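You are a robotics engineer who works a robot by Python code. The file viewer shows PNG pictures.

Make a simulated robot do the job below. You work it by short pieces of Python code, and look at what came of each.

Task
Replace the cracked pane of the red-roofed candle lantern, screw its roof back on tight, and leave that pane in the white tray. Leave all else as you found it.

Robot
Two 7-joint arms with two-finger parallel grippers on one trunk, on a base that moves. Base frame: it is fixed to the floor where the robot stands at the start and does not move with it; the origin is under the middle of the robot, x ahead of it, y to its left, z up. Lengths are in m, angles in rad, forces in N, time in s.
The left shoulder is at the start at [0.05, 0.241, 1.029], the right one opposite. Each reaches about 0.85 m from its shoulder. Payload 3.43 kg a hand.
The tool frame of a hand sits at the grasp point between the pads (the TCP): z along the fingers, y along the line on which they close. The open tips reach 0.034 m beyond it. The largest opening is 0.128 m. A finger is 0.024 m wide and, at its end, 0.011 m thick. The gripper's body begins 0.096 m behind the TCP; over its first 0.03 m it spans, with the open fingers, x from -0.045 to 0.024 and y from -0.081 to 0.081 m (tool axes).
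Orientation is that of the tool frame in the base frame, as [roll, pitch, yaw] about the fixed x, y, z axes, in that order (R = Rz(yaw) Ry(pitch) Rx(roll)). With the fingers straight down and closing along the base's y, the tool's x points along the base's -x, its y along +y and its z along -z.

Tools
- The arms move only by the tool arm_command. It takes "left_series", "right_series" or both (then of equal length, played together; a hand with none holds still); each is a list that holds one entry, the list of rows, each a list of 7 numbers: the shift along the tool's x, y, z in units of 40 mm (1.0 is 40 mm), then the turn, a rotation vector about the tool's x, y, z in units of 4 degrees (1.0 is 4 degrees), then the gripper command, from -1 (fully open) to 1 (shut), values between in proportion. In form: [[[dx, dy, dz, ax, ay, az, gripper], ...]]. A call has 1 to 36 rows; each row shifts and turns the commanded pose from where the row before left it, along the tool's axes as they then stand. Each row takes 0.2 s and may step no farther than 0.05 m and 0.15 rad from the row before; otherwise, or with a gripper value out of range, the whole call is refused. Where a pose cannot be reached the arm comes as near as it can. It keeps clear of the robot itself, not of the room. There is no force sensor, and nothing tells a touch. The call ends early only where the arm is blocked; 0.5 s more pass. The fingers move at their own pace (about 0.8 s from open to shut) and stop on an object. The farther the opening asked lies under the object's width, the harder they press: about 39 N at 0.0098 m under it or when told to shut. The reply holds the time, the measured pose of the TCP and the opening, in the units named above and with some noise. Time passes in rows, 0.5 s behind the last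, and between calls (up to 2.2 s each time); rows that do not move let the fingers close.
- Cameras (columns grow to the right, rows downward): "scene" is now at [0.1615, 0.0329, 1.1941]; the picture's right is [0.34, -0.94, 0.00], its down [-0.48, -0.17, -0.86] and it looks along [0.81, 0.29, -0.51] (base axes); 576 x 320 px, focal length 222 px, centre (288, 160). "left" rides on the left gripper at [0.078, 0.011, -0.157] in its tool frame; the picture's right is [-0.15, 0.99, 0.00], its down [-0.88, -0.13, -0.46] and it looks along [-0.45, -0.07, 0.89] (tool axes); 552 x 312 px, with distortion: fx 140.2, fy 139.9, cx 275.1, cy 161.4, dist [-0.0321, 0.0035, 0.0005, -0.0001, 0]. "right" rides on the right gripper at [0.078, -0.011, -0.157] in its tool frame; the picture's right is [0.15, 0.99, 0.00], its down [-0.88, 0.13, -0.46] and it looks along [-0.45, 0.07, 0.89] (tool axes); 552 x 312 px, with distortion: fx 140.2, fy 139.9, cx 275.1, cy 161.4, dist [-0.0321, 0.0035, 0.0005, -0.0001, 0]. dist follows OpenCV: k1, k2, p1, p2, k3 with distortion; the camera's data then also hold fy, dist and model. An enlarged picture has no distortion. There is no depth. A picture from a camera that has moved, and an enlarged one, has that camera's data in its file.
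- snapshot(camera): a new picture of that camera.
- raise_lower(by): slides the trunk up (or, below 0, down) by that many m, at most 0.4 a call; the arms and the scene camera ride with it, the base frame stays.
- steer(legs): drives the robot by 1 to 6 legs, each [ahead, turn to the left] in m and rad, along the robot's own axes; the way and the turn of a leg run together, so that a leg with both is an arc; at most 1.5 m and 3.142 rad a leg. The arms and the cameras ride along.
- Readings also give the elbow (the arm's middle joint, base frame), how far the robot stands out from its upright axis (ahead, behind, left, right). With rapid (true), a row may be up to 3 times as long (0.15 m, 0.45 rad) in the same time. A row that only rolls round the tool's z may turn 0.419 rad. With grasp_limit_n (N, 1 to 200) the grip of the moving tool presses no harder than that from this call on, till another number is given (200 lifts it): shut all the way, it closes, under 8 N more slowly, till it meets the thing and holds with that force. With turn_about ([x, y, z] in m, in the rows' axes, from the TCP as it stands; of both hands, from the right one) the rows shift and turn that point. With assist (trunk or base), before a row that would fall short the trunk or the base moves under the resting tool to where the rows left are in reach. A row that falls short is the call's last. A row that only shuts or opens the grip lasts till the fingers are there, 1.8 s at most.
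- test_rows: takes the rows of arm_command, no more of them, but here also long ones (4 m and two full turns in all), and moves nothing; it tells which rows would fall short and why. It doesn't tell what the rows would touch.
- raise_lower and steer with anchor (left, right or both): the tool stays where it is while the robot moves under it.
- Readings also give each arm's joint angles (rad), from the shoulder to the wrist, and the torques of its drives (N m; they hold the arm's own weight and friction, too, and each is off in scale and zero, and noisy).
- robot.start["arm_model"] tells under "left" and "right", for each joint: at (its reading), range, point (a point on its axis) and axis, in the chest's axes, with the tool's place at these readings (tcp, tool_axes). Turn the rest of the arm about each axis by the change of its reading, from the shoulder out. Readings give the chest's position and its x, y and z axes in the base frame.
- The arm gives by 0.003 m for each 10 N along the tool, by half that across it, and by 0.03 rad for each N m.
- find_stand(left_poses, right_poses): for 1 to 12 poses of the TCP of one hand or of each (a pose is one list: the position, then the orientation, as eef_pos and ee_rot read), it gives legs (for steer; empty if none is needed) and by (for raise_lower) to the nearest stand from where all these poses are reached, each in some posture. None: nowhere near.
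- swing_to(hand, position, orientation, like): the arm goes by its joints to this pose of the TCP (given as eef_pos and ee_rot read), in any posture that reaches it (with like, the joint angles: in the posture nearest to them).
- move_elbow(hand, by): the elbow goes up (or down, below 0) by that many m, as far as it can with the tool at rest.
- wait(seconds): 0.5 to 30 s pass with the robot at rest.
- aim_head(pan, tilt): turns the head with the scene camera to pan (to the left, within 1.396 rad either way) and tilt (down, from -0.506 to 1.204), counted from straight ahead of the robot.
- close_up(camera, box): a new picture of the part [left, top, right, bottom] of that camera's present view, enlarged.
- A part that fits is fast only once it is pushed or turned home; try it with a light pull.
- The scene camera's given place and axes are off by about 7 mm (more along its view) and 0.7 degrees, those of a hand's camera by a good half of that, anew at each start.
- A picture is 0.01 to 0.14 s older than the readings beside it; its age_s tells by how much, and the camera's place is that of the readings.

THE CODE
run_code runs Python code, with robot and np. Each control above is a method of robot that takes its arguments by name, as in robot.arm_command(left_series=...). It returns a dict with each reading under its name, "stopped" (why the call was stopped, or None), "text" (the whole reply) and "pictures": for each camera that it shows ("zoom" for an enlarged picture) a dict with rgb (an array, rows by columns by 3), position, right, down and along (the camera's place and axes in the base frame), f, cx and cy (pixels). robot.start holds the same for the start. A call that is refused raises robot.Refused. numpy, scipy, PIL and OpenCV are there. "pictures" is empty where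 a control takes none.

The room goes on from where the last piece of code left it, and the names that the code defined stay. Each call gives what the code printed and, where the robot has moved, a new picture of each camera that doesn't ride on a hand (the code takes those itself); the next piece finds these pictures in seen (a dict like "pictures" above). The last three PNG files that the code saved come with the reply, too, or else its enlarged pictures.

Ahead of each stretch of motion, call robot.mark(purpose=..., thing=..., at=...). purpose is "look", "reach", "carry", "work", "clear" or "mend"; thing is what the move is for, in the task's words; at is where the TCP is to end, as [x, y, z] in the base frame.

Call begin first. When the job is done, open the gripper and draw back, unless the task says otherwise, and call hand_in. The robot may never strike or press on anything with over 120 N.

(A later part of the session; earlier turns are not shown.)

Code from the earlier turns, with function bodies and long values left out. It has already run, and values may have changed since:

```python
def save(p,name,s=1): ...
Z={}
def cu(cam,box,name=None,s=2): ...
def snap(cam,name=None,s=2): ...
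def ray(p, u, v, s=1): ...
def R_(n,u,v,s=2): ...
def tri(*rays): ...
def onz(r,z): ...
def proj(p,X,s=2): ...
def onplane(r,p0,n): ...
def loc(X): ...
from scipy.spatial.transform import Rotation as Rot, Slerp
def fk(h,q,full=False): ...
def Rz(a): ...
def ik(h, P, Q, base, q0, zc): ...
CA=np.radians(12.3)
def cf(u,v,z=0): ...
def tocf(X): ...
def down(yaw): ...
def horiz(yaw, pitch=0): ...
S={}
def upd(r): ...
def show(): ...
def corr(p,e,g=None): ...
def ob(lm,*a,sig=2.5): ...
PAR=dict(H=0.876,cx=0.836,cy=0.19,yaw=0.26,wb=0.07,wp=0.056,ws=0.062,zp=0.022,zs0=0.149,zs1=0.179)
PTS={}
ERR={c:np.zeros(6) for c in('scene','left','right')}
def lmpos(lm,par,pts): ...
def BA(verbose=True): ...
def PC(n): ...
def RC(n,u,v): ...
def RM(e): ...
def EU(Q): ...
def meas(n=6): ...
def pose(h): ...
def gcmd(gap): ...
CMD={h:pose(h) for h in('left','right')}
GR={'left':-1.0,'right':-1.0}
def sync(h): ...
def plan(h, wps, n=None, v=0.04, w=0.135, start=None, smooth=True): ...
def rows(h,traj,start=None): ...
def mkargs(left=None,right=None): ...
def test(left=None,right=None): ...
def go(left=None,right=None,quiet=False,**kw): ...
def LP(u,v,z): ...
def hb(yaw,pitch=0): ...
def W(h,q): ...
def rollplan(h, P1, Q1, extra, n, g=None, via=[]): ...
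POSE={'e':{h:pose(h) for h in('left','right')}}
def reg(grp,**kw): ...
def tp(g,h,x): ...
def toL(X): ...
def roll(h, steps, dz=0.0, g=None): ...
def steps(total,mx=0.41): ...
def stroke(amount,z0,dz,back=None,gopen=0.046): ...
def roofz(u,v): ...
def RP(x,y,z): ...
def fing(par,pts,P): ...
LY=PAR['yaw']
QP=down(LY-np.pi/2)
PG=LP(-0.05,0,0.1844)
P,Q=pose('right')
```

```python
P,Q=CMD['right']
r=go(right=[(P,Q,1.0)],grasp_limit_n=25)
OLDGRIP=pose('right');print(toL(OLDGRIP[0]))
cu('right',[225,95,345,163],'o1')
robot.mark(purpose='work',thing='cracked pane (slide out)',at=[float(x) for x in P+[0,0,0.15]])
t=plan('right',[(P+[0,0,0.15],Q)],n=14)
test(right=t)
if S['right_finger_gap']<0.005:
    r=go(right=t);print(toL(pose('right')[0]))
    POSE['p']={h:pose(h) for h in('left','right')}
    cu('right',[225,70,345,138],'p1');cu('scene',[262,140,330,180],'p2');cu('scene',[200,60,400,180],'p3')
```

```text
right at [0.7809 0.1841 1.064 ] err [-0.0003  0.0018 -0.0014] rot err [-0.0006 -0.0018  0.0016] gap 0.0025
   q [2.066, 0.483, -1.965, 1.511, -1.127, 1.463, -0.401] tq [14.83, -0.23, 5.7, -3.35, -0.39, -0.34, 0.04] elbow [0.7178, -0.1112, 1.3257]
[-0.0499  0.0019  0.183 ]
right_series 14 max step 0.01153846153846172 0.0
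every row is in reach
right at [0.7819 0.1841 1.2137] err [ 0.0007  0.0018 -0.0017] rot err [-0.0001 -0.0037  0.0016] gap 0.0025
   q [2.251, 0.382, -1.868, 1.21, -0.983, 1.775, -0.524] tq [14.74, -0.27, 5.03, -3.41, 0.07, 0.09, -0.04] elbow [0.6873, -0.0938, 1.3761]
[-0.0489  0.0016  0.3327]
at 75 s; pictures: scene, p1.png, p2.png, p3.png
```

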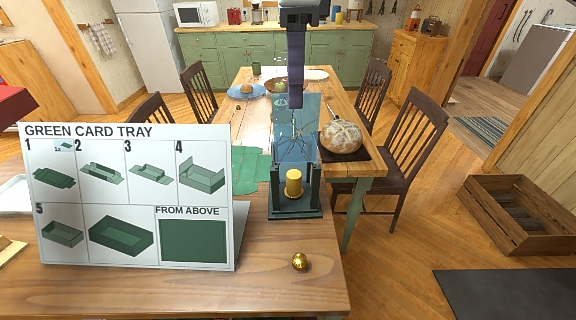

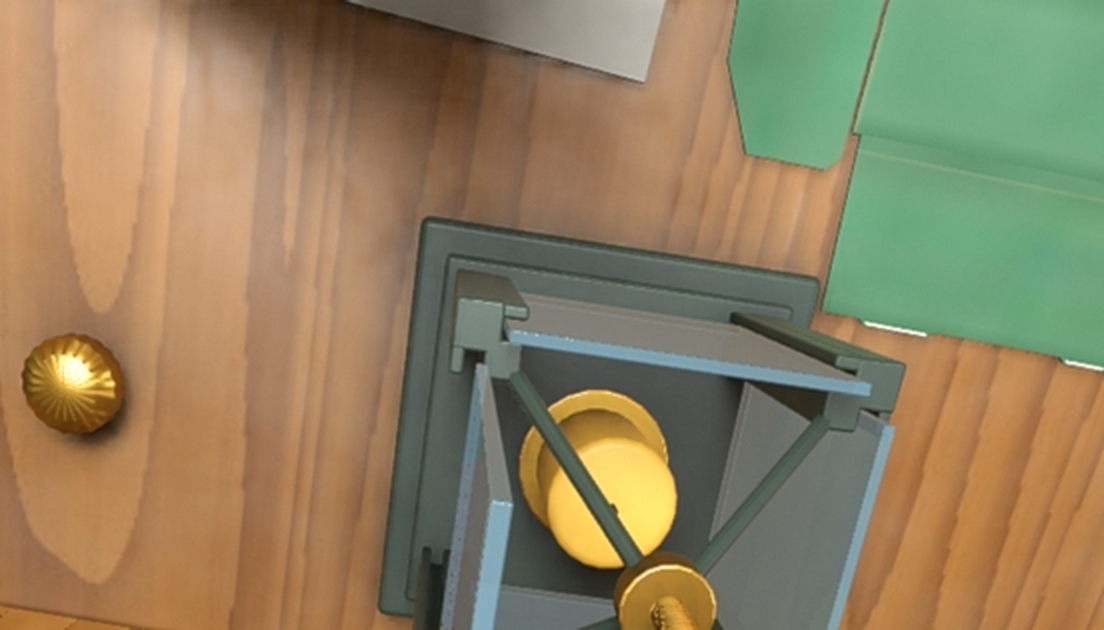

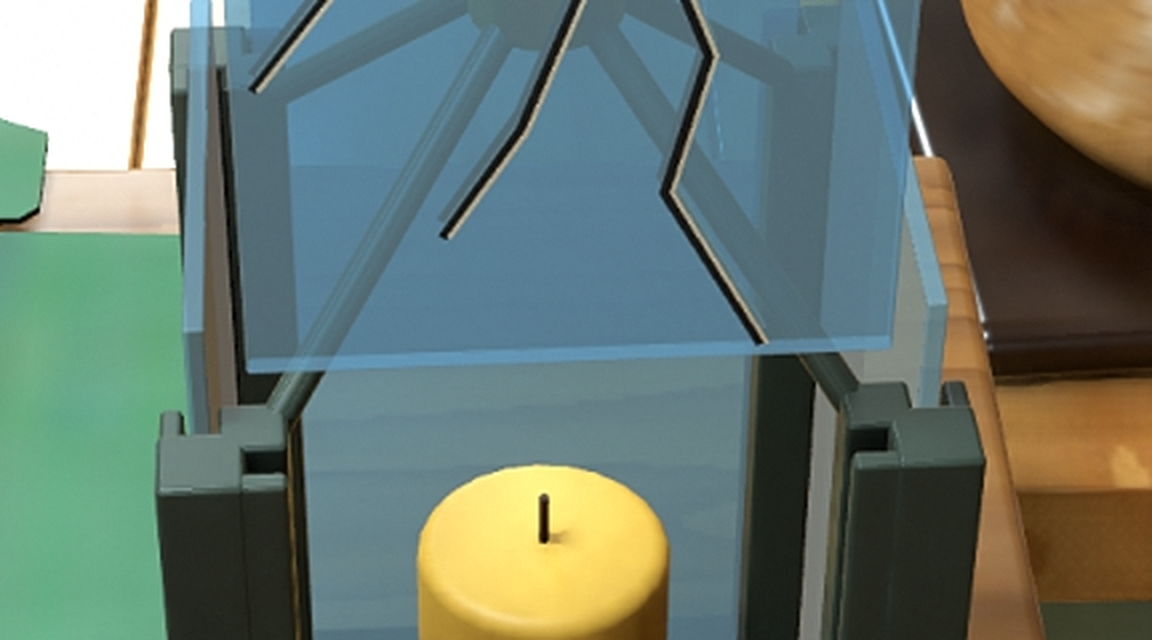

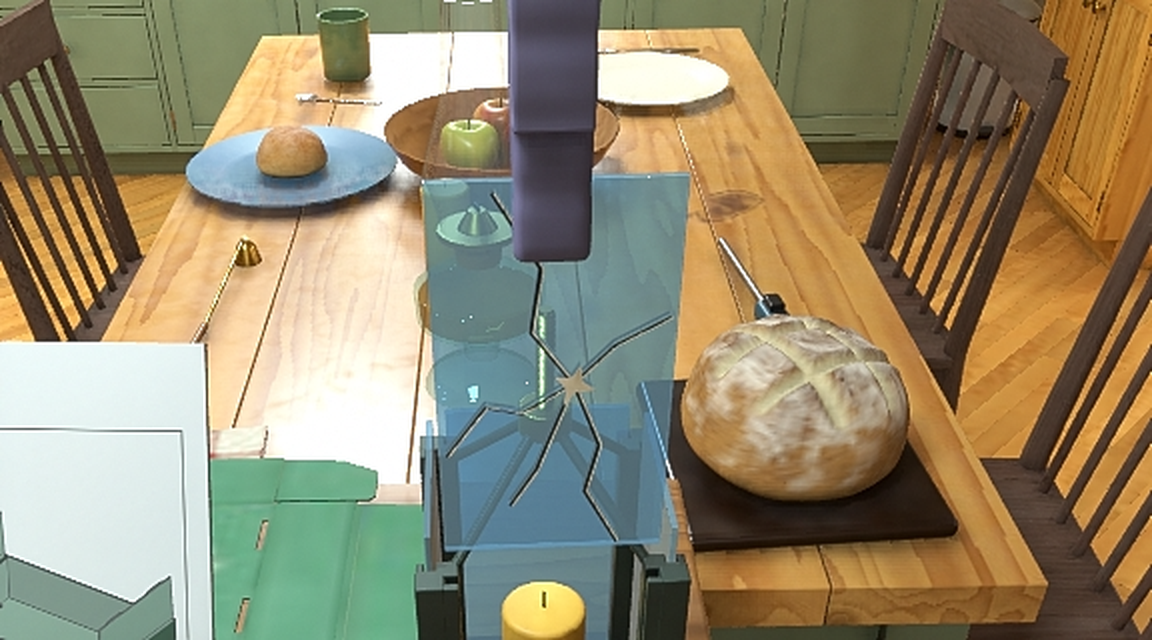

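```python
OLDUP=pose('right')
for nm,n,uv in[('tray far-left','d3',(72,198)),('tray left rim','d3',(0,243)),('near rim','d3',(0,312)),('near rim','d3',(95,312)),('far rim','b2',(875,224)),('far-left','b2',(742,221)),('near rim b2','b2',(865,343)),('near-left','b2',(517,308)),('b1 far-left','b1',(652,560)),('b1 far rim','b1',(430,612)),('b1 near rim','b1',(305,482))]:
    print(nm,tocf(onz(RC(n,*uv),0.903)))
print('dark thing',tocf(onz(RC('a3',1047,288),0)))
hd=S['robot x, y, heading'][2]
CARRY=(RP(0.335,-0.23,1.245),down(hd-np.pi/2-np.radians(90)))
P,Q=CMD['right']
t=plan('right',[(P+Rz(LY)@[-0.06,-0.005,0.015],Q@Rz(0.2)),CARRY],n=13)
test(right=t)
robot.mark(purpose='carry',thing='cracked pane',at=[float(x) for x in CARRY[0]])
r=go(right=t)
r=upd(robot.aim_head(pan=1.15,tilt=0.75))
```

```text
tray far-left [0.3649 0.9213 0.903 ]
tray left rim [0.3031 0.9312 0.903 ]
near rim [0.2219 0.8492 0.903 ]
near rim [0.2202 0.7683 0.903 ]
far rim [0.3716 0.8619 0.903 ]
far-left [0.3686 0.9418 0.903 ]
near rim b2 [0.2135 0.7355 0.903 ]
near-left [0.2355 0.9434 0.903 ]
b1 far-left [0.372  0.9475 0.903 ]
b1 far rim [0.3706 0.8236 0.903 ]
b1 near rim [0.2254 0.7286 0.903 ]
dark thing [0.3037 2.6758 0.    ]
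right_series 13 max step 0.03502560679871341 0.11056476998858127
every row is in reach
right at [0.6813 0.0321 1.242 ] err [-0.0003  0.0036 -0.003 ] rot err [0.     0.0012 0.002 ] gap 0.0025
   q [2.714, 0.803, -2.051, 1.831, -0.756, 1.787, 0.922] tq [7.78, -3.62, 4.16, -4.34, -0.03, 0.1, -0.04] elbow [0.6253, -0.2519, 1.3993]
at 80 s; pictures: scene
```

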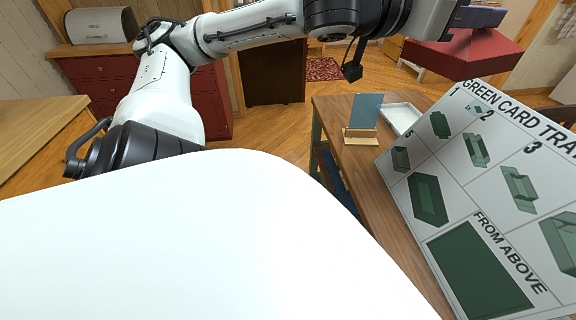

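```python
Z['q0']=seen['scene'];reg('q',q0='scene',q1='scene')
save(Z['q0'],'q0.png',2)
cu('scene',[330,80,450,150],'q1')
for nm,uv,z in[('red chest foot',(464,280),0),('dark foot',(490,214),0),('dark foot',(610,208),0),('table corner',(180,192),0.8),('table corner',(180,192),0.9),('table edge',(0,372),0.8),('table edge',(0,372),0.9),('chest top',(100,110),0.9)]:
    print(nm,tocf(onz(RC('q0',*uv),z)))
snap('left','q2')
```

```text
red chest foot [-0.5602  2.0266  0.    ]
dark foot [-0.4379  2.6735  0.    ]
dark foot [0.2951 2.6309 0.    ]
table corner [-1.1431  1.453   0.8   ]
table corner [-0.9726  1.2217  0.9   ]
table edge [-1.1021  0.8002  0.8   ]
table edge [-0.9392  0.6893  0.9   ]
chest top [-1.5341  1.8848  0.9   ]
at 80 s; pictures: q0.png, q1.png, q2.png
```

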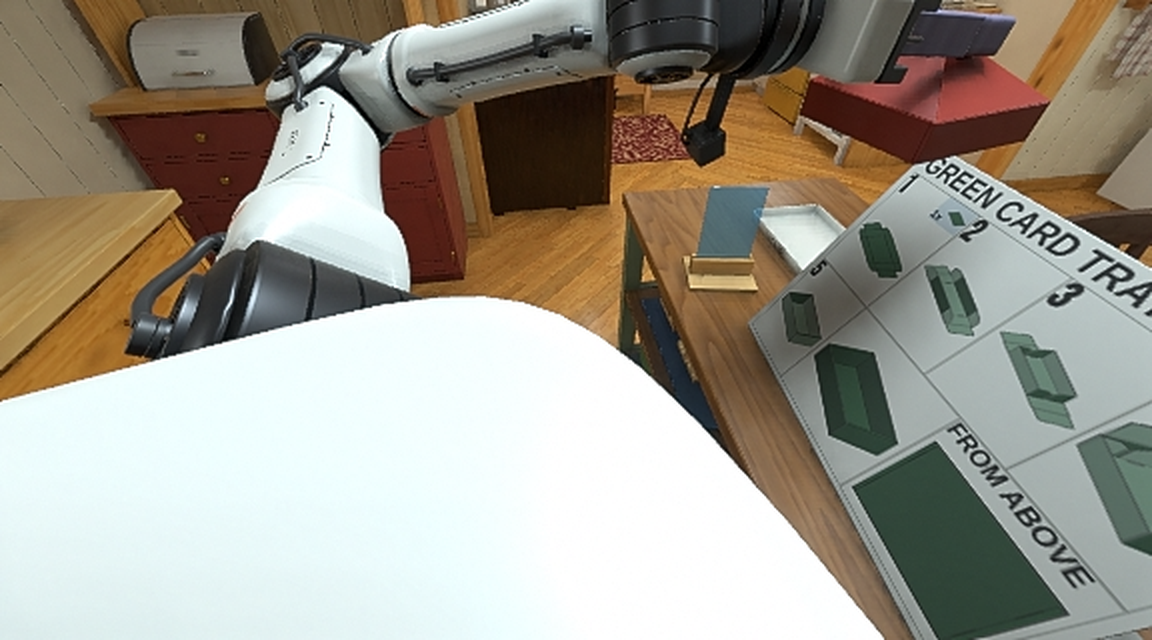

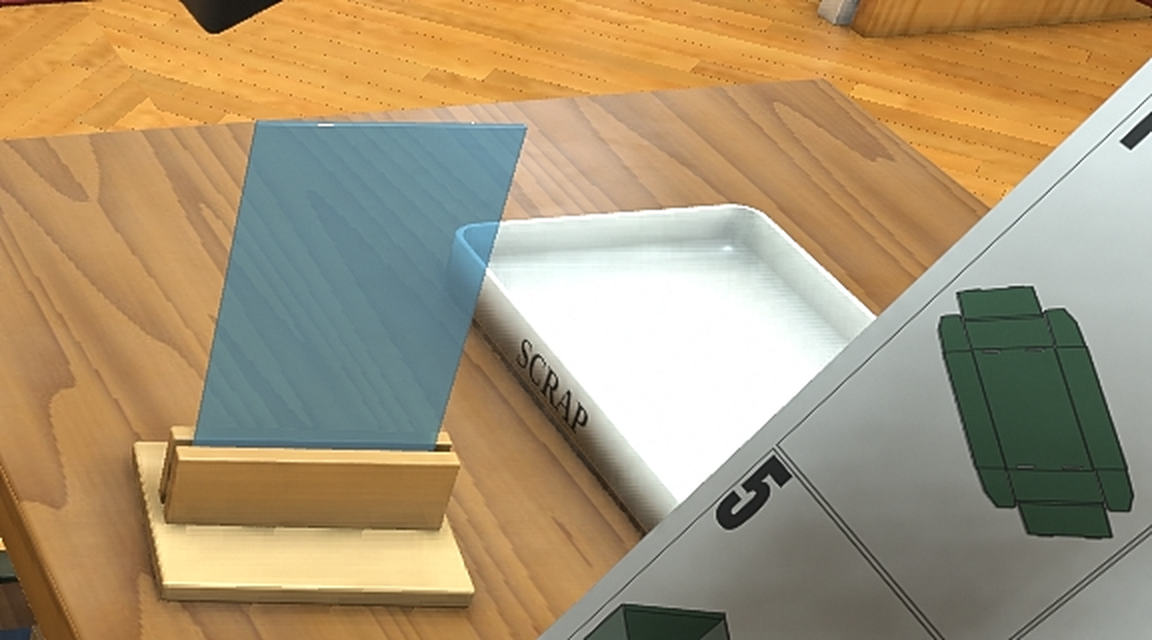

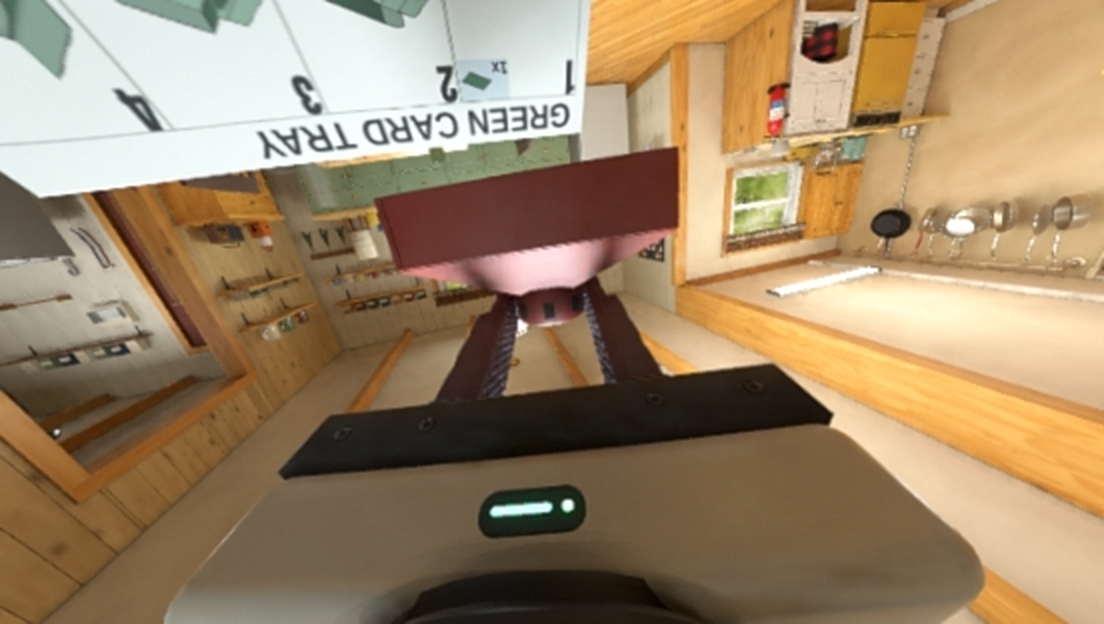

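```python
ob('pTN',('q1',255,122));ob('pTF',('q1',527,126));ob('hNR',('q1',163,588));ob('hFR',('q1',474,593));ob('hNL',('q1',133,442));ob('trayNL',('q1',456,232),sig=5)
BA(False)
for k in['pTN','pTF','trayNL','hNR','hFR','hNL']: print(k,tocf(PTS[k]))
for nm,uv in[('far-left',(752,206)),('far rim',(878,316)),('near rim',(678,500))]: print(nm,tocf(onz(RC('q1',*uv),0.903)))
print('label',tocf(onz(RC('q1',553,385),0.892)))
def layQ(psi,th):
    # fingers point along counter-heading psi, th below horizontal; tool x to the right of the pointing direction
    z=np.array([np.cos(psi)*np.cos(th),np.sin(psi)*np.cos(th),-np.sin(th)]);x=np.array([np.sin(psi),-np.cos(psi),0])
    return Rz(CA)@np.array([x,np.cross(z,x),z]).T
pm=(PTS['pTN']+PTS['pTF'])/2;pd=PTS['pTF']-PTS['pTN'];pyaw=np.arctan2(pd[1],pd[0]);print(pm,pyaw)
qn=np.array(S['right_joint angles'])
for vB,hdg in[(0.5,90),(0.58,90),(0.66,90),(0.58,70),(0.66,70)]:
    bb=np.r_[cf(-0.30,vB)[:2],CA+np.radians(hdg)];print('stand',vB,hdg)
    for psi,th in[(-80,55),(-80,45)]:
        Q=layQ(np.radians(psi),np.radians(th));P=cf(0.31,0.755,0.887)-Q[:,2]*0.162
        q,e,el=ik('right',P,Q,bb,qn*[1,1,1,1,1,1,0],1.197);print('  lay',psi,th,q.round(2),round(e,4),tocf(el))
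        q,e,el=ik('right',P+[0,0,-0.04]+Rz(CA)@[0,0.03,0],Q,bb,q,1.197);print('  end',psi,th,q.round(2),round(e,4),tocf(el))
    for dz in(0.012,0.08):
        q,e,el=ik('right',pm+[0,0,dz],down(pyaw),bb,qn*[1,1,1,1,1,1,0],1.197);print('  spare',q.round(2),round(e,4),tocf(el))
```

```text
pTN [0.0577 0.7869 1.0405]
pTF [0.1434 0.7723 1.0397]
trayNL [0.2297 0.9365 0.9053]
hNR [0.0342 0.734  0.8882]
hFR [0.1434 0.718  0.8873]
hNL [0.0545 0.83   0.8858]
far-left [0.3682 0.9404 0.903 ]
far rim [0.3698 0.8468 0.903 ]
near rim [0.2269 0.7408 0.903 ]
label [0.2279 0.8344 0.892 ]
[0.5191 0.8231 1.0401] 0.04622146034963978
stand 0.5 90
  lay -80 55 [ 2.17  1.06 -2.54  1.1  -1.31  1.91 -1.92] 0.0001 [0.2062 0.6924 1.2742]
  end -80 55 [ 1.95  0.95 -2.49  0.91 -1.24  1.83 -1.98] 0.0 [0.1859 0.7326 1.2536]
  lay -80 45 [ 1.88  0.86 -2.5   0.78 -1.25  1.98 -2.04] 0.0002 [0.1672 0.7572 1.2466]
  end -80 45 [ 1.59  0.67 -2.45  0.35 -1.19  1.97 -2.22] 0.0001 [0.1239 0.801  1.1875]
  spare [ 2.54  1.7  -2.12  2.27 -1.38  1.95 -0.76] 0.0 [0.2508 0.5462 1.1728]
  spare [ 2.95  1.5  -2.41  2.15 -1.19  1.99 -0.71] 0.015 [0.2493 0.5716 1.2298]
stand 0.58 90
  lay -80 55 [ 2.36  1.34 -2.55  1.39 -1.5   1.99 -1.81] 0.0249 [0.2401 0.7002 1.2438]
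  end -80 55 [ 2.24  1.27 -2.54  1.34 -1.45  1.9  -1.81] 0.0 [0.2339 0.7208 1.2474]
  lay -80 45 [ 2.15  1.17 -2.55  1.27 -1.41  1.99 -1.83] 0.008 [0.2221 0.7487 1.2555]
  end -80 45 [ 1.95  1.04 -2.51  1.09 -1.33  1.9  -1.88] 0.0 [0.2031 0.7903 1.2432]
  spare [ 1.99  1.94 -1.47  2.48 -1.26  1.99 -0.81] 0.0001 [0.2375 0.5441 1.1611]
  spare [ 2.95  1.46 -2.36  2.37 -1.05  1.99 -0.46] 0.0687 [0.2478 0.653  1.2406]
stand 0.66 90
  lay -80 55 [ 2.3   1.46 -2.55  1.42 -1.59  1.99 -1.83] 0.0814 [0.2478 0.7555 1.2158]
  end -80 55 [ 2.33  1.5  -2.55  1.5  -1.62  1.99 -1.78] 0.0334 [0.2494 0.7464 1.2087]
  lay -80 45 [ 2.19  1.37 -2.55  1.42 -1.54  1.99 -1.78] 0.0534 [0.2423 0.7801 1.2262]
  end -80 45 [ 2.18  1.36 -2.55  1.45 -1.53  1.99 -1.75] 0.004 [0.2418 0.7821 1.2269]
  spare [ 1.76  2.27 -1.19  2.49 -1.12  1.99 -1.09] 0.025 [0.1905 0.5268 1.1695]
  spare [ 2.95  1.4  -2.26  2.49 -0.79  1.99 -0.26] 0.109 [0.2441 0.7354 1.2605]
stand 0.58 70
  lay -80 55 [ 1.99  0.7  -2.38  1.08 -1.24  1.87 -1.93] 0.0001 [0.2005 0.696  1.2841]
  end -80 55 [ 1.84  0.59 -2.35  0.88 -1.22  1.82 -1.98] 0.0 [0.1838 0.7333 1.2536]
  lay -80 45 [ 1.8   0.49 -2.4   0.75 -1.23  1.98 -2.05] 0.0002 [0.1643 0.7578 1.2453]
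  end -80 45 [ 1.55  0.27 -2.48  0.24 -1.16  1.99 -2.28] 0.0004 [0.114  0.8034 1.1749]
  spare [ 2.5   1.27 -2.25  2.26 -1.24  1.59 -0.85] 0.0 [0.2427 0.515  1.2759]
  spare [ 2.58  1.21 -2.12  2.15 -1.08  1.74 -0.86] 0.0 [0.2365 0.5181 1.2971]
stand 0.66 70
  lay -80 55 [ 2.19  0.96 -2.47  1.45 -1.32  1.86 -1.82] 0.0001 [0.2305 0.6931 1.2945]
  end -80 55 [ 2.04  0.86 -2.44  1.32 -1.29  1.77 -1.83] 0.0 [0.2232 0.7324 1.279 ]
  lay -80 45 [ 2.    0.77 -2.46  1.25 -1.28  1.92 -1.85] 0.0001 [0.2124 0.7569 1.2794]
  end -80 45 [ 1.85  0.66 -2.43  1.07 -1.25  1.86 -1.89] 0.0 [0.1977 0.7949 1.2509]
  spare [ 2.59  1.61 -2.16  2.47 -1.24  1.86 -0.83] 0.0 [0.2395 0.5297 1.1955]
  spare [ 2.71  1.49 -2.06  2.35 -1.02  1.96 -0.8 ] 0.0 [0.2416 0.5445 1.233 ]
at 80 s; pictures: none, as the robot has not moved
```

```python
for u,vB,hdg in[(-0.33,0.64,62),(-0.32,0.68,58)]:
    bb=np.r_[cf(u,vB)[:2],CA+np.radians(hdg)];print('stand',vB,hdg)
    for psi,th in[(-82,50)]:
        Q=layQ(np.radians(psi),np.radians(th));P=cf(0.31,0.755,0.887)-Q[:,2]*0.162
        q,e,el=ik('right',P,Q,bb,qn*[1,1,1,1,1,1,0],1.227);print('  lay',psi,th,q.round(2),round(e,4),tocf(el))
        q,e,el=ik('right',P+[0,0,-0.04]+Rz(CA)@[0,0.03,0],Q,bb,q,1.227);print('  end',psi,th,q.round(2),round(e,4),tocf(el))
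    for dz in(0.012,0.08):
        q,e,el=ik('right',pm+[0,0,dz],down(pyaw),bb,qn*[1,1,1,1,1,1,0],1.227);print('  spare',q.round(2),round(e,4),tocf(el))
print('wheel',[Rz(-0.499)@(onz(ray(corr(Z['i3'],ERR['right']),*uv,2),0.1)-[0.2774,0.0701,0]) for uv in[(530,58),(548,125)]])
STAND_A=list(S['robot x, y, heading']);ZA=S['chest position'][2]
robot.mark(purpose='carry',thing='cracked pane to the white tray',at=[float(x) for x in cf(0.3,0.86,1.02)])
upd(robot.raise_lower(by=0.03))
r=upd(robot.steer(legs=[[0,0.8]]));print(r['text'])
```

```text
stand 0.64 62
  lay -82 50 [ 1.82  0.51 -2.39  0.85 -1.24  1.85 -2.06] 0.0001 [0.1581 0.7451 1.2798]
  end -82 50 [ 1.63  0.36 -2.37  0.52 -1.23  1.84 -2.17] 0.0 [0.1303 0.7862 1.2303]
  spare [ 2.46  1.3  -2.3   2.28 -1.33  1.54 -1.  ] 0.0 [0.2003 0.4961 1.2939]
  spare [ 2.54  1.26 -2.17  2.2  -1.16  1.69 -1.01] 0.0 [0.196  0.498  1.3122]
stand 0.68 58
  lay -82 50 [ 1.87  0.53 -2.38  1.02 -1.26  1.83 -1.99] 0.0001 [0.1759 0.7428 1.2932]
  end -82 50 [ 1.72  0.41 -2.36  0.79 -1.25  1.8  -2.05] 0.0 [0.1582 0.7807 1.2546]
  spare [ 2.47  1.32 -2.29  2.35 -1.32  1.54 -1.01] 0.0 [0.1983 0.4954 1.291 ]
  spare [ 2.56  1.27 -2.15  2.27 -1.13  1.7  -1.02] 0.0 [0.1942 0.4977 1.31  ]
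wheel [array([-0.1353, -0.1942,  0.1   ]), array([ 0.0647, -0.2218,  0.1   ])]
time_s: 84.0
left_eef_pos: [0.1025, 0.6541, 1.3052]
left_ee_rot: [-3.137, 1.466, -1.892]
left_finger_gap: 0.0463
left_joint angles: [2.52, 1.506, -2.101, 2.36, 0.688, -0.902, 1.159]
left_joint torques: [7.03, -6.07, 6.36, -1.93, -1.19, 0.41, 0.0]
left_elbow: [-0.2325, 0.3036, 1.2509]
right_eef_pos: [0.5908, 0.3326, 1.2714]
right_ee_rot: [-3.14, 0.0, 1.29]
right_finger_gap: 0.0025
right_joint angles: [2.702, 0.808, -2.03, 1.826, -0.763, 1.799, 0.929]
right_joint torques: [8.59, -3.54, 4.43, -4.2, 0.09, -0.01, -0.04]
right_elbow: [0.7542, 0.0941, 1.4252]
trunk travel left (down, up): [-0.396, 0.005]
robot x, y, heading: [0.2772, 0.0733, 1.289]
stands out: [0.55, 0.28, 0.613, 0.525]
chest position: [0.2746, 0.0712, 1.2244]
chest axes: [[0.2788, 0.9603, -0.0002], [-0.9603, 0.2788, 0.0004], [0.0004, 0.0001, 1.0]]
head pan, tilt: [1.148, 0.752]
at 84 s; pictures: scene
```

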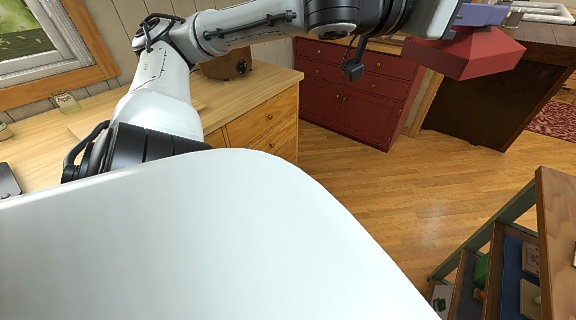

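```python
Z['r0']=seen['scene'];reg('r',r0='scene')
x,res=tri(RC('q0',178,191),RC('r0',609,146));print(tocf(x),res)
for uv in[(410,262),(609,146),(450,160),(0,320)]: print(uv,tocf(onz(RC('r0',*uv),x[2])))
def sim(legs):
    b=np.array(S['robot x, y, heading'],float)
    for d,a in legs:
        ch=d*(np.sinc(a/2/np.pi));b[:2]+=ch*np.array([np.cos(b[2]+a/2),np.sin(b[2]+a/2)]);b[2]+=a
        print('  ->',tocf([b[0],b[1],0])[:2],np.degrees(b[2]-CA))
legs=[[0.0,0.60],[0.44,0],[0.15,-0.65]]
sim(legs)
```

```text
[-1.0476  1.322   0.8602] [0.0012, 0.0012]
(410, 262) [-1.0322  0.5979  0.8602]
(609, 146) [-1.0484  1.3246  0.8602]
(450, 160) [-1.3563  0.9786  0.8602]
(0, 320) [-1.4685  0.0576  0.8602]
  -> [-0.2956  0.0985] 95.9317275002125
  -> [-0.3411  0.5362] 95.9317275002125
  -> [-0.3087  0.68  ] 58.68947081670899
at 84 s; pictures: none, as the robot has not moved
```

```python
r=upd(robot.steer(legs=legs));print(r['text'][:60])
r=upd(robot.aim_head(pan=-0.95,tilt=0.8));print(r['text'])
print(tocf(S['robot x, y, heading'][:2]+[0]),np.degrees(S['robot x, y, heading'][2]-CA))
snap('scene','s0');snap('right','s1')
```

```text
time_s: 90.2
left_eef_pos: [0.0045, 1.2239, 1.306]
left_ee_r
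time_s: 92.6
left_eef_pos: [0.0066, 1.225, 1.3051]
left_ee_rot: [-3.123, 1.466, -1.946]
left_finger_gap: 0.0463
left_joint angles: [2.515, 1.508, -2.094, 2.358, 0.693, -0.901, 1.155]
left_joint torques: [7.27, -5.71, 6.27, -1.93, -1.12, 0.49, -0.02]
left_elbow: [-0.3511, 0.892, 1.2506]
right_eef_pos: [0.4715, 0.871, 1.2721]
right_ee_rot: [3.14, -0.001, 1.226]
right_finger_gap: 0.0025
right_joint angles: [2.7, 0.81, -2.028, 1.827, -0.763, 1.801, 0.93]
right_joint torques: [8.13, -4.01, 4.5, -4.23, 0.06, 0.01, -0.01]
right_elbow: [0.6217, 0.6244, 1.4276]
trunk travel left (down, up): [-0.396, 0.005]
robot x, y, heading: [0.1415, 0.6307, 1.226]
stands out: [0.55, 0.28, 0.613, 0.524]
chest position: [0.1403, 0.6302, 1.2252]
chest axes: [[0.3406, 0.9402, -0.0002], [-0.9402, 0.3406, -0.0001], [0.0, 0.0002, 1.0]]
head pan, tilt: [-0.951, 0.799]
[-0.3094  0.672   0.    ] 57.94462568303893
at 93 s; pictures: scene, s0.png, s1.png
```

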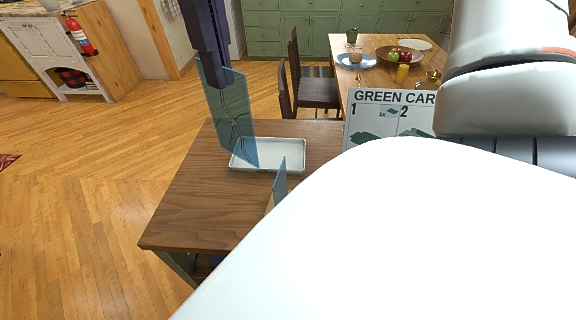

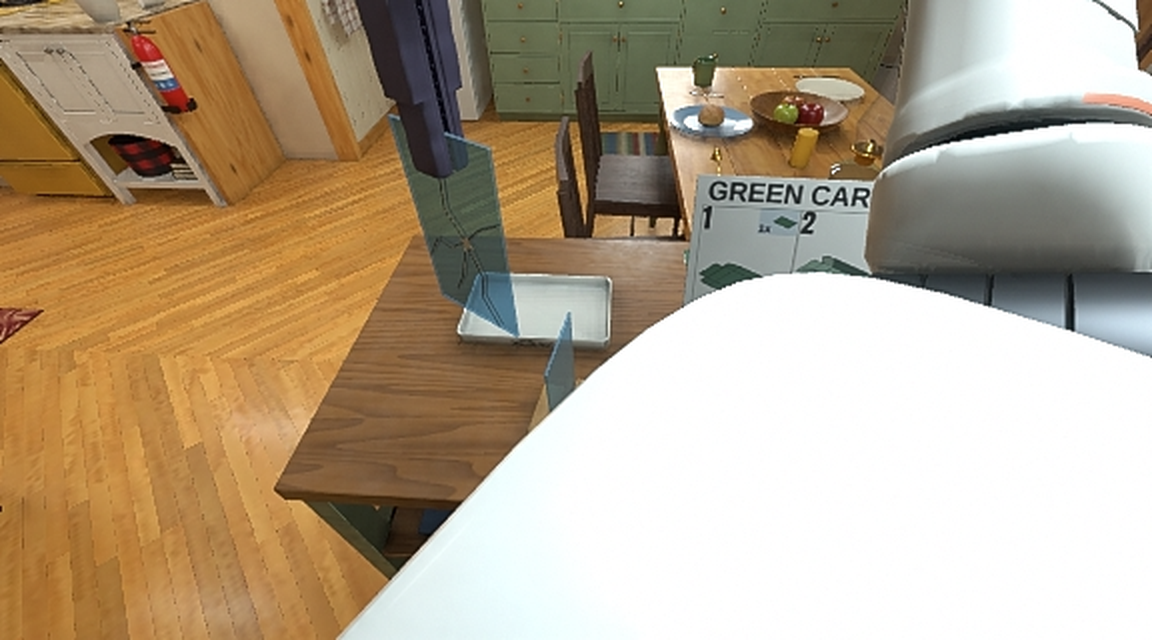

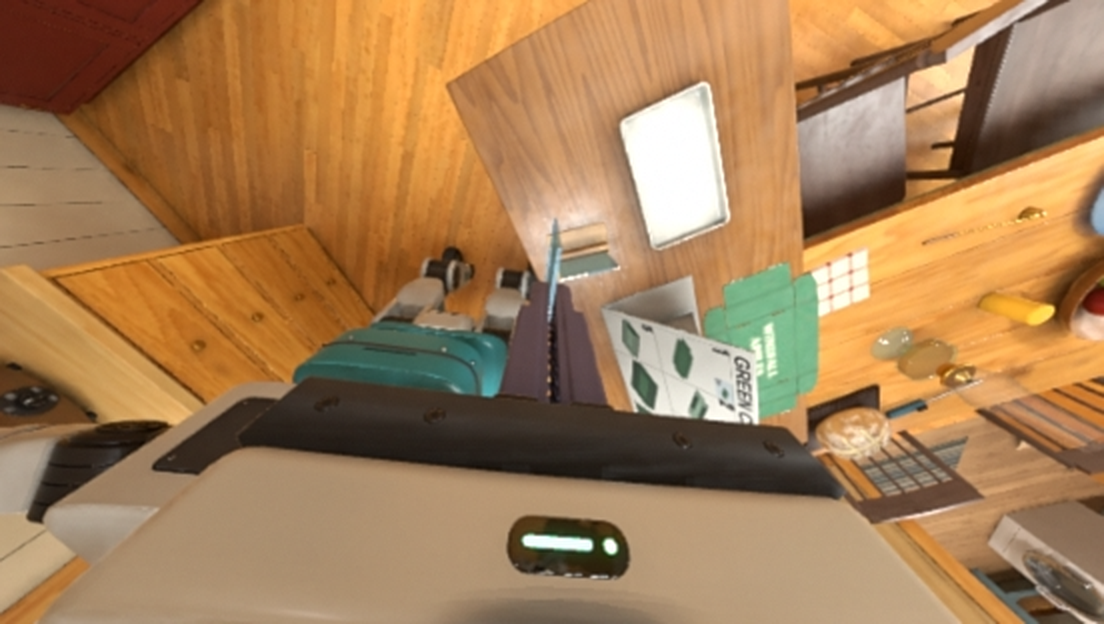

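```python
cu('scene',[215,125,325,215],'s2');cu('right',[260,30,400,150],'s3');cu('right',[265,100,325,150],'s4')
reg('s',s0='scene',s2='scene',s1='right',s3='right',s4='right')
```

```text
at 93 s; pictures: s2.png, s3.png, s4.png
```

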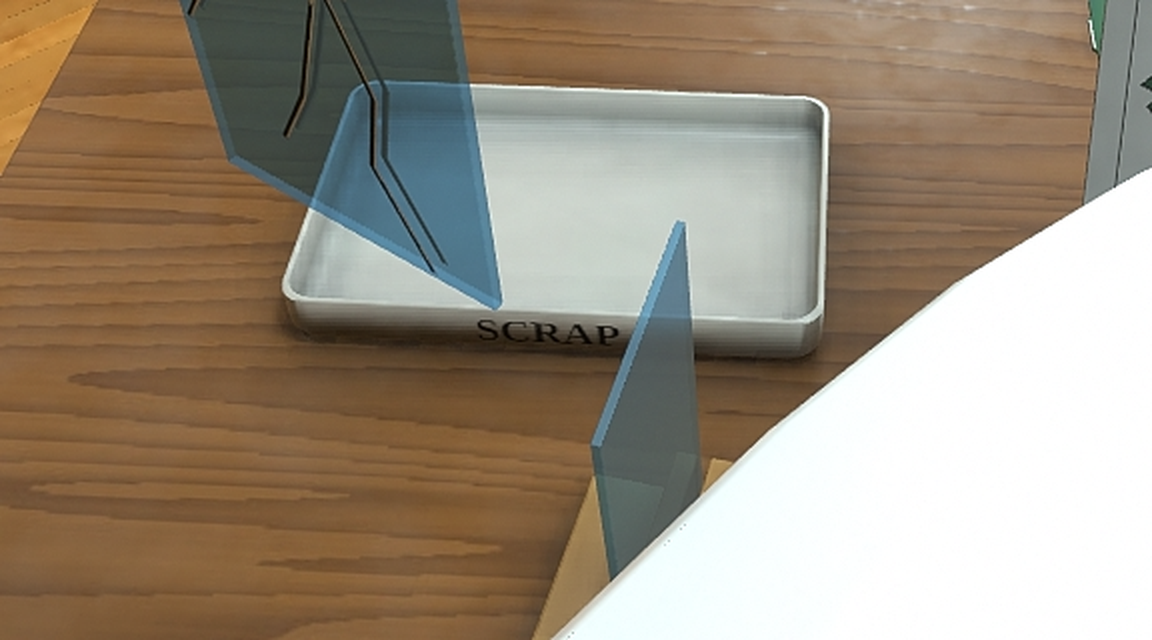

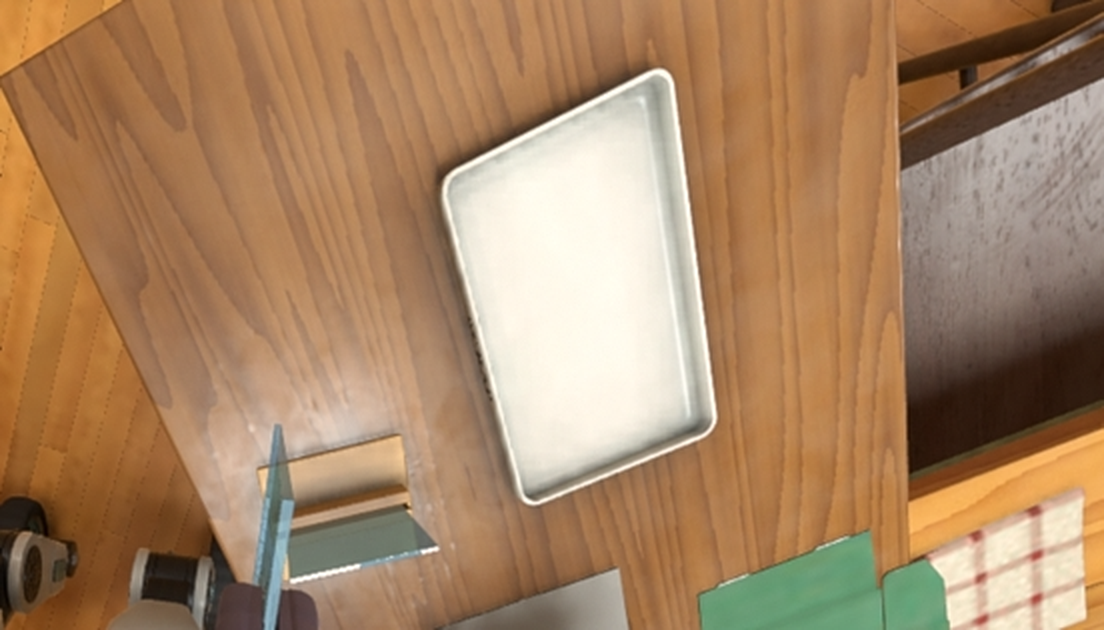

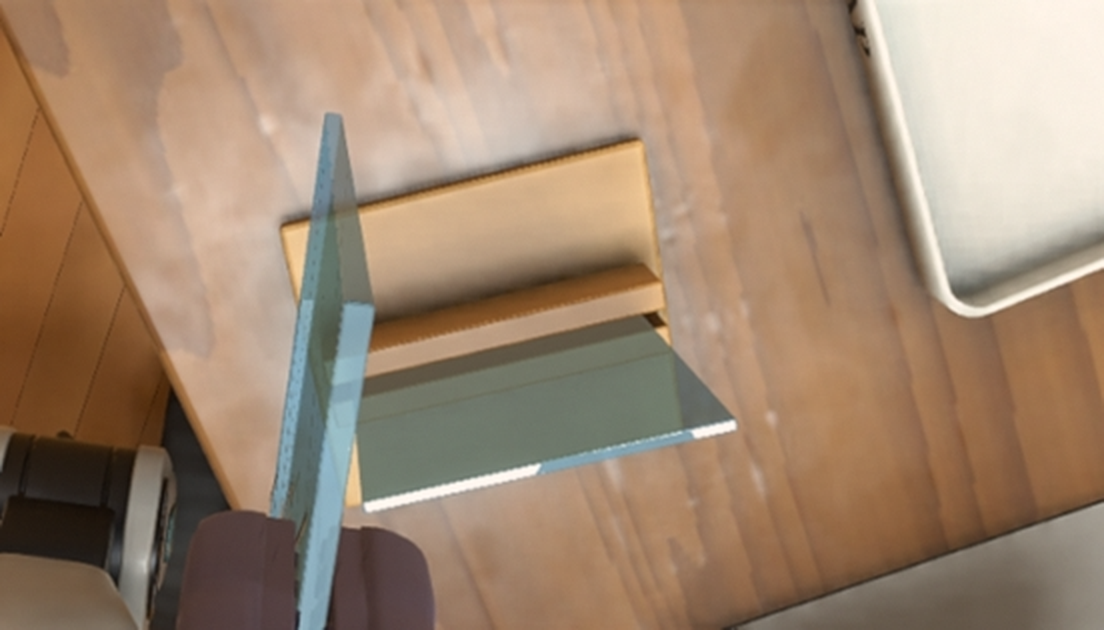

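```python
ob('pTN',('s2',596,446),('s4',365,507));ob('pTF',('s2',681,222),('s4',736,424));ob('hNL',('s4',280,226))
ob('trayNL',('s2',285,293),('s3',445,180),sig=5);ob('trayNR',('s2',820,317),('s3',528,503),sig=4);ob('trayFR',('s2',824,100),('s3',714,426),sig=4);ob('trayFL',('s2',358,84),('s3',667,71),('q1',752,206),sig=4)
BA()
for k in['pTN','pTF','trayNL','trayNR','trayFR','trayFL']: print(k,tocf(PTS[k]))
pm=(PTS['pTN']+PTS['pTF'])/2;pd=PTS['pTF']-PTS['pTN'];pyaw=np.arctan2(pd[1],pd[0]);print(pm,pyaw,np.linalg.norm(pd))
tc=np.mean([PTS[k] for k in['trayNL','trayNR','trayFR','trayFL']],0);td=PTS['trayNL']+PTS['trayFL']-PTS['trayNR']-PTS['trayFR'];print(tocf(tc),np.degrees(np.arctan2(td[1],td[0])-CA),np.linalg.norm(td)/2)
# floor level: inner floor edge at far wall
o,d=RC('s2',600,124);print('floor edge',tocf(onplane((o,d),cf(tocf(PTS['trayFR'])[0]-0.004,0,0),Rz(CA)[:,0])))
print('pane bottom in slot',onplane(RC('s4',645,316),pm,np.array([-np.sin(pyaw),np.cos(pyaw),0])))
```

```text
cost 41.743565604696116 {'H': (0.8808, 0.0009), 'cx': (0.8298, 0.0004), 'cy': (0.1944, 0.0003), 'yaw': (0.2454, 0.0026), 'wb': (0.0694, 0.0004), 'wp': (0.0557, 0.0002), 'ws': (0.0618, 0.0002), 'zp': (0.0218, 0.0007), 'zs0': (0.1487, 0.0007), 'zs1': (0.1787, 0.0007), 'pad': (0.0009, 0.0003), 'tipz': (0.034, 0.0006), 'zpt': (0.1558, 0.0011), 'zst': (0.2472, 0.0016)}
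{'scene': array([ 0.0009,  0.0027, -0.0056,  0.0078, -0.012 ,  0.0072]), 'left': array([ 0.0011,  0.0027, -0.0004, -0.0035,  0.0012,  0.0025]), 'right': array([ 0.0006,  0.0009,  0.0055,  0.0039, -0.0025,  0.0064])}
  big ('b3', 'hNR', 402, 186, 2.5) [5.9667 3.6901]
  big ('m5', 'ptR', 986, 444, 3) [-0.6855  7.6156]
  big ('q1', 'hNR', 163, 588, 2.5) [0.0911 5.2275]
pTN [0.0565 0.7838 1.0413]
pTF [0.1405 0.7676 1.0413]
trayNL [0.2306 0.937  0.9044]
trayNR [0.2278 0.7224 0.9053]
trayFR [0.3613 0.7219 0.9047]
trayFL [0.3633 0.9349 0.9052]
[0.518  0.8188 1.0413] 0.024000143353926875 0.08549517599241122
[0.2957 0.8291 0.9049] 89.3462069323937 0.2138054274096871
floor edge [0.3573 0.8242 0.8901]
pane bottom in slot [0.56   0.8198 0.9295]
at 93 s; pictures: none, as the robot has not moved
```

```python
print('floor corner',[tocf(x) if i==0 else x for i,x in enumerate(tri(RC('s3',644,98),RC('q1',730,248)))])
sync('right')
PSI=np.radians(-87);TH=np.radians(45);QL=layQ(PSI,TH)
LEN=0.161   # TCP to the pane's lower edge
FL=0.8845
B0=cf(0.292,0.738,FL)
PL=B0-QL[:,2]*LEN+QL[:,0]*0.0019
P,Q=CMD['right']
Qm=Slerp([0,1],Rot.from_matrix([Q,QL]))(0.55).as_matrix()
t=plan('right',[(cf(0.235,0.87,1.2),Qm),(PL+[0,0,0.06],QL),(PL+[0,0,0.006],QL)],n=23)
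b=S['robot x, y, heading'];zc=S['chest position'][2];q=np.array(S['right_joint angles'])
for P,Q,g in t[::2]:
    q,e,el=ik('right',P,Q,b,q,zc);print(tocf(P+Q[:,2]*LEN+Q[:,0]*.043).round(3),tocf(P+Q[:,2]*LEN-Q[:,0]*.043).round(3),q.round(2),round(e,3),tocf(el).round(2))
test(right=t)
```

```text
floor corner [array([0.3562, 0.9279, 0.8892]), [0.0003, 0.0003]]
[0.092 0.875 1.109] [0.051 0.8   1.111] [ 2.67  0.82 -2.03  1.79 -0.77  1.82  0.85] 0.0 [0.16 0.57 1.42]
[0.112 0.88  1.101] [0.086 0.798 1.109] [ 2.56  0.82 -2.03  1.63 -0.81  1.89  0.53] 0.0 [0.17 0.58 1.41]
[0.13  0.879 1.09 ] [0.122 0.794 1.103] [ 2.44  0.8  -2.02  1.46 -0.85  1.97  0.21] 0.0 [0.18 0.61 1.39]
[0.145 0.872 1.078] [0.156 0.789 1.095] [ 2.43  0.71 -2.2   1.29 -0.8   1.99 -0.18] 0.0 [0.17 0.63 1.4 ]
[0.16  0.86  1.065] [0.188 0.781 1.085] [ 2.41  0.58 -2.44  1.13 -0.71  1.99 -0.58] 0.0 [0.16 0.66 1.41]
[0.172 0.842 1.053] [0.217 0.772 1.073] [ 2.36  0.51 -2.55  1.04 -0.7   1.99 -0.89] 0.006 [0.15 0.69 1.41]
[0.183 0.819 1.04 ] [0.243 0.76  1.059] [ 2.3   0.5  -2.55  1.03 -0.77  1.99 -1.13] 0.014 [0.16 0.7  1.4 ]
[0.198 0.795 1.024] [0.27 0.75 1.04] [ 2.23  0.49 -2.55  1.01 -0.85  1.99 -1.36] 0.016 [0.16 0.71 1.38]
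[0.215 0.771 1.003] [0.295 0.742 1.015] [ 2.14  0.47 -2.55  0.99 -0.93  1.99 -1.6 ] 0.012 [0.16 0.72 1.36]
[0.233 0.75  0.976] [0.318 0.739 0.982] [ 2.04  0.44 -2.55  0.94 -1.    1.99 -1.82] 0.003 [0.16 0.74 1.34]
[0.247 0.736 0.941] [0.333 0.74  0.941] [ 1.96  0.42 -2.55  0.97 -1.07  1.92 -1.97] 0.0 [0.16 0.76 1.32]
[0.247 0.736 0.89 ] [0.333 0.74  0.89 ] [ 1.86  0.41 -2.54  0.95 -1.08  1.85 -1.95] 0.0 [0.17 0.76 1.29]
right_series 23 max step 0.03241893530442864 0.11108840802653785
right hand would fall short: row 12, 13, 14, 16 (row 12: joint 3, 6 at its end (1 is at the shoulder); short by 0.012 m and 0.105 rad; another posture of the arm reaches the last pose; with assist the robot looks for a place from which the rows are in reach)
at 93 s; pictures: scene
```

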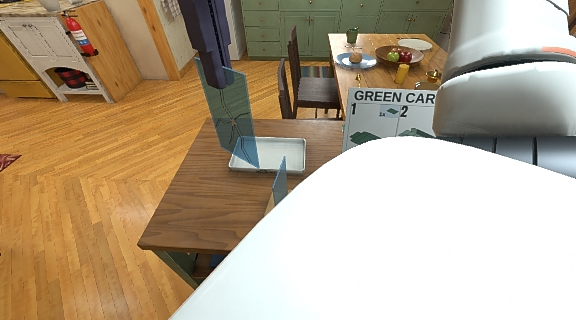

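```python
def atedge(B,th,psi=PSI):
    Q=layQ(psi,np.radians(th));return (B-Q[:,2]*LEN+Q[:,0]*0.0019,Q)
w1=atedge(cf(0.235,0.84,1.055),88,np.radians(-125));w2=atedge(cf(0.288,0.785,0.96),68);w3=atedge(cf(0.292,0.742,0.905),50);w4=atedge(cf(0.292,0.738,0.8875),45)
t=plan('right',[w1,w2,w3,w4],n=25)
q=np.array(S['right_joint angles']);worst=0
for P,Q,g in t[::2]:
    q,e,el=ik('right',P,Q,b,q,zc);worst=max(worst,e);print(tocf(P+Q[:,2]*LEN+Q[:,0]*.043).round(3),tocf(P+Q[:,2]*LEN-Q[:,0]*.043).round(3),q.round(2),round(e,3),tocf(el).round(2))
tx=robot.test_rows(**mkargs(right=t))['text'];print(tx)
if 'every row' in tx:
    robot.mark(purpose='carry',thing='cracked pane into the white tray',at=[float(x) for x in w4[0]])
    r=go(right=t);print(tocf(pose('right')[0]+pose('right')[1][:,2]*LEN))
    cu('scene',[205,115,325,185],'t1');snap('right','t2')
```

```text
[0.093 0.875 1.111] [0.052 0.799 1.111] [ 2.69  0.82 -2.02  1.82 -0.78  1.81  0.86] 0.0 [0.16 0.56 1.42]
[0.115 0.88  1.109] [0.091 0.798 1.109] [ 2.63  0.86 -2.01  1.76 -0.85  1.86  0.57] 0.0 [0.17 0.56 1.41]
[0.134 0.883 1.104] [0.129 0.797 1.104] [ 2.57  0.9  -1.99  1.7  -0.91  1.89  0.28] 0.0 [0.18 0.56 1.4 ]
[0.15  0.884 1.096] [0.164 0.799 1.097] [ 2.52  0.92 -1.98  1.65 -0.97  1.91 -0.01] 0.0 [0.19 0.57 1.38]
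[0.165 0.882 1.087] [0.198 0.802 1.087] [ 2.47  0.94 -1.97  1.6  -1.03  1.92 -0.3 ] 0.0 [0.19 0.57 1.37]
[0.179 0.877 1.075] [0.228 0.807 1.076] [ 2.42  0.96 -1.96  1.55 -1.08  1.92 -0.59] 0.0 [0.2  0.57 1.37]
[0.191 0.87  1.063] [0.255 0.813 1.063] [ 2.38  0.98 -1.96  1.52 -1.13  1.92 -0.86] 0.0 [0.2  0.57 1.36]
[0.203 0.855 1.048] [0.277 0.812 1.049] [ 2.32  0.96 -1.96  1.45 -1.16  1.94 -1.13] 0.0 [0.21 0.58 1.35]
[0.216 0.83  1.023] [0.298 0.802 1.026] [ 2.24  0.91 -1.99  1.37 -1.2   1.96 -1.39] 0.0 [0.21 0.6  1.35]
[0.232 0.805 0.992] [0.317 0.794 0.994] [ 2.15  0.87 -2.02  1.32 -1.26  1.96 -1.62] 0.0 [0.21 0.62 1.34]
[0.243 0.78  0.958] [0.329 0.785 0.958] [ 2.06  0.82 -2.06  1.3  -1.31  1.94 -1.8 ] 0.0 [0.21 0.64 1.32]
[0.247 0.749 0.918] [0.332 0.753 0.918] [ 1.9   0.67 -2.14  1.16 -1.34  1.97 -1.83] 0.0 [0.2 0.7 1.3]
[0.247 0.736 0.888] [0.333 0.74  0.888] [ 1.74  0.52 -2.19  0.95 -1.35  1.98 -1.89] 0.0 [0.19 0.75 1.26]
every row is in reach
right at [0.6846 0.9318 1.0004] err [ 0.0014 -0.0008 -0.0009] rot err [0.0022 0.0027 0.0016] gap 0.0025
   q [1.74, 0.517, -2.208, 0.949, -1.344, 1.972, -1.894] tq [16.84, -0.18, 3.73, -1.99, -0.22, 0.91, 0.01] elbow [0.6074, 0.8067, 1.2614]
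[0.2912 0.7372 0.8862]
at 98 s; pictures: scene, t1.png, t2.png
```

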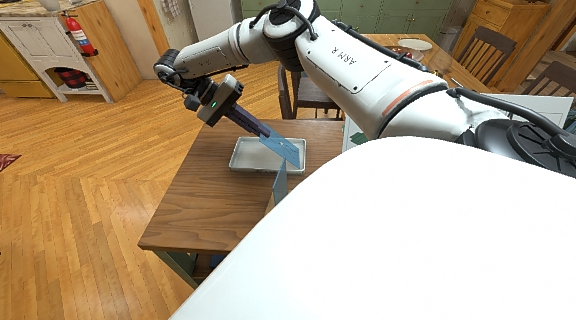

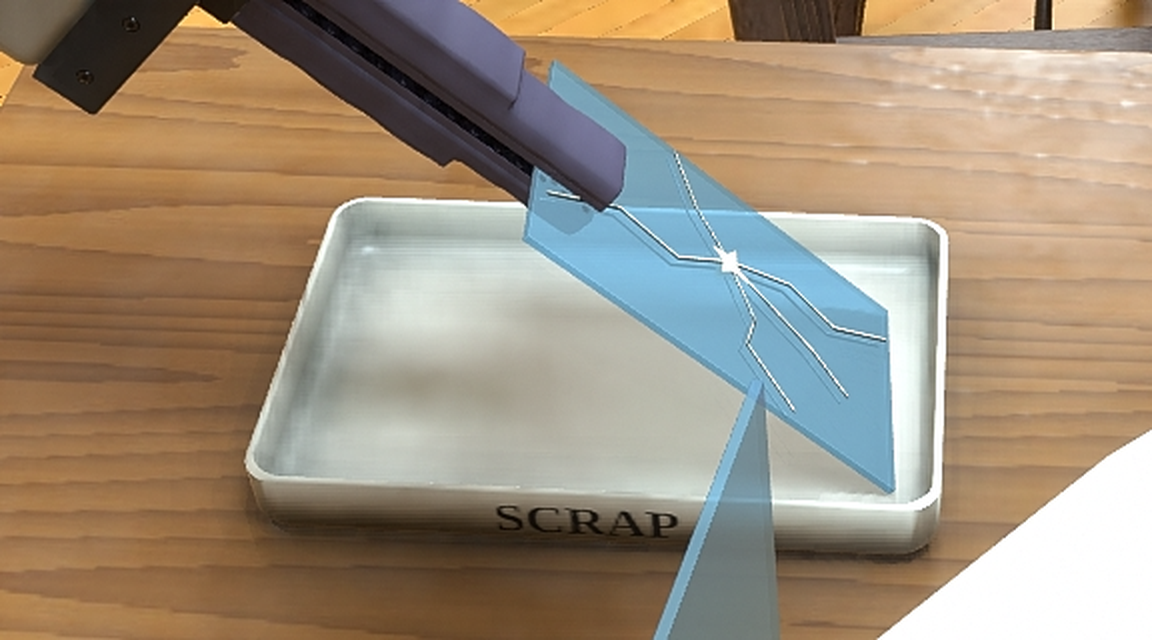

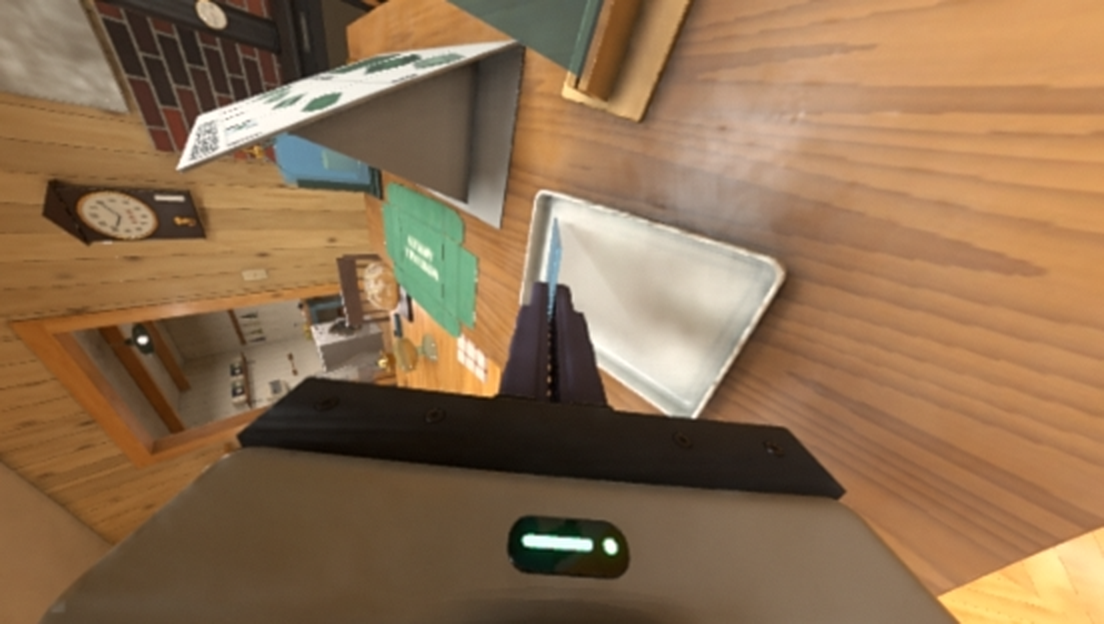

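```python
P,Q=CMD['right'];a_=-Q[:,2];es=np.array([a_[0],a_[1],0]);es/=np.linalg.norm(es);up=np.array([0,0,1.]);n_=-np.sin(TH)*es+np.cos(TH)*up
B=P-a_*LEN;B[2]=FL;g=0.034
def lay(phi,d):
    E=B+0.15*(np.cos(phi)*es+np.sin(phi)*up);return E-d*a_+0.034*a_+g/2*n_
print(lay(np.radians(38.6),0.0225)-P)
GR['right']=gcmd(g)
t=[(P+[0,0,-0.001],Q,gcmd(g))]
for ph in[37,33.5,29,24,19,15,12,10.4]: t.append((lay(np.radians(ph),0.0215),Q,gcmd(g)))
Pe=t[-1][0]
for s,z in[(0.005,0),(0.012,0),(0.019,0),(0.025,0.003),(0.029,0.018),(0.031,0.04)]: t.append((Pe+es*s+up*z,Q,gcmd(g)))
tx=robot.test_rows(**mkargs(right=t))['text'];print(tx)
if 'every row' in tx:
    robot.mark(purpose='carry',thing='cracked pane (lay it flat in the tray)',at=[float(x) for x in t[-1][0]])
    r=go(right=t)
    cu('scene',[205,115,325,185],'t1');snap('right','t2')
```

```text
[ 0.0001 -0.0005 -0.0031]
every row is in reach
right at [0.6667 0.9891 0.9726] err [-0.0003 -0.0028  0.0002] rot err [0.0015 0.0014 0.0016] gap 0.0343
   q [1.538, 0.187, -2.257, 0.335, -1.323, 2.002, -2.15] tq [17.91, 0.52, 1.02, -3.01, -0.25, 0.79, -0.01] elbow [0.5278, 0.8674, 1.1992]
at 102 s; pictures: scene, t1.png, t2.png
```

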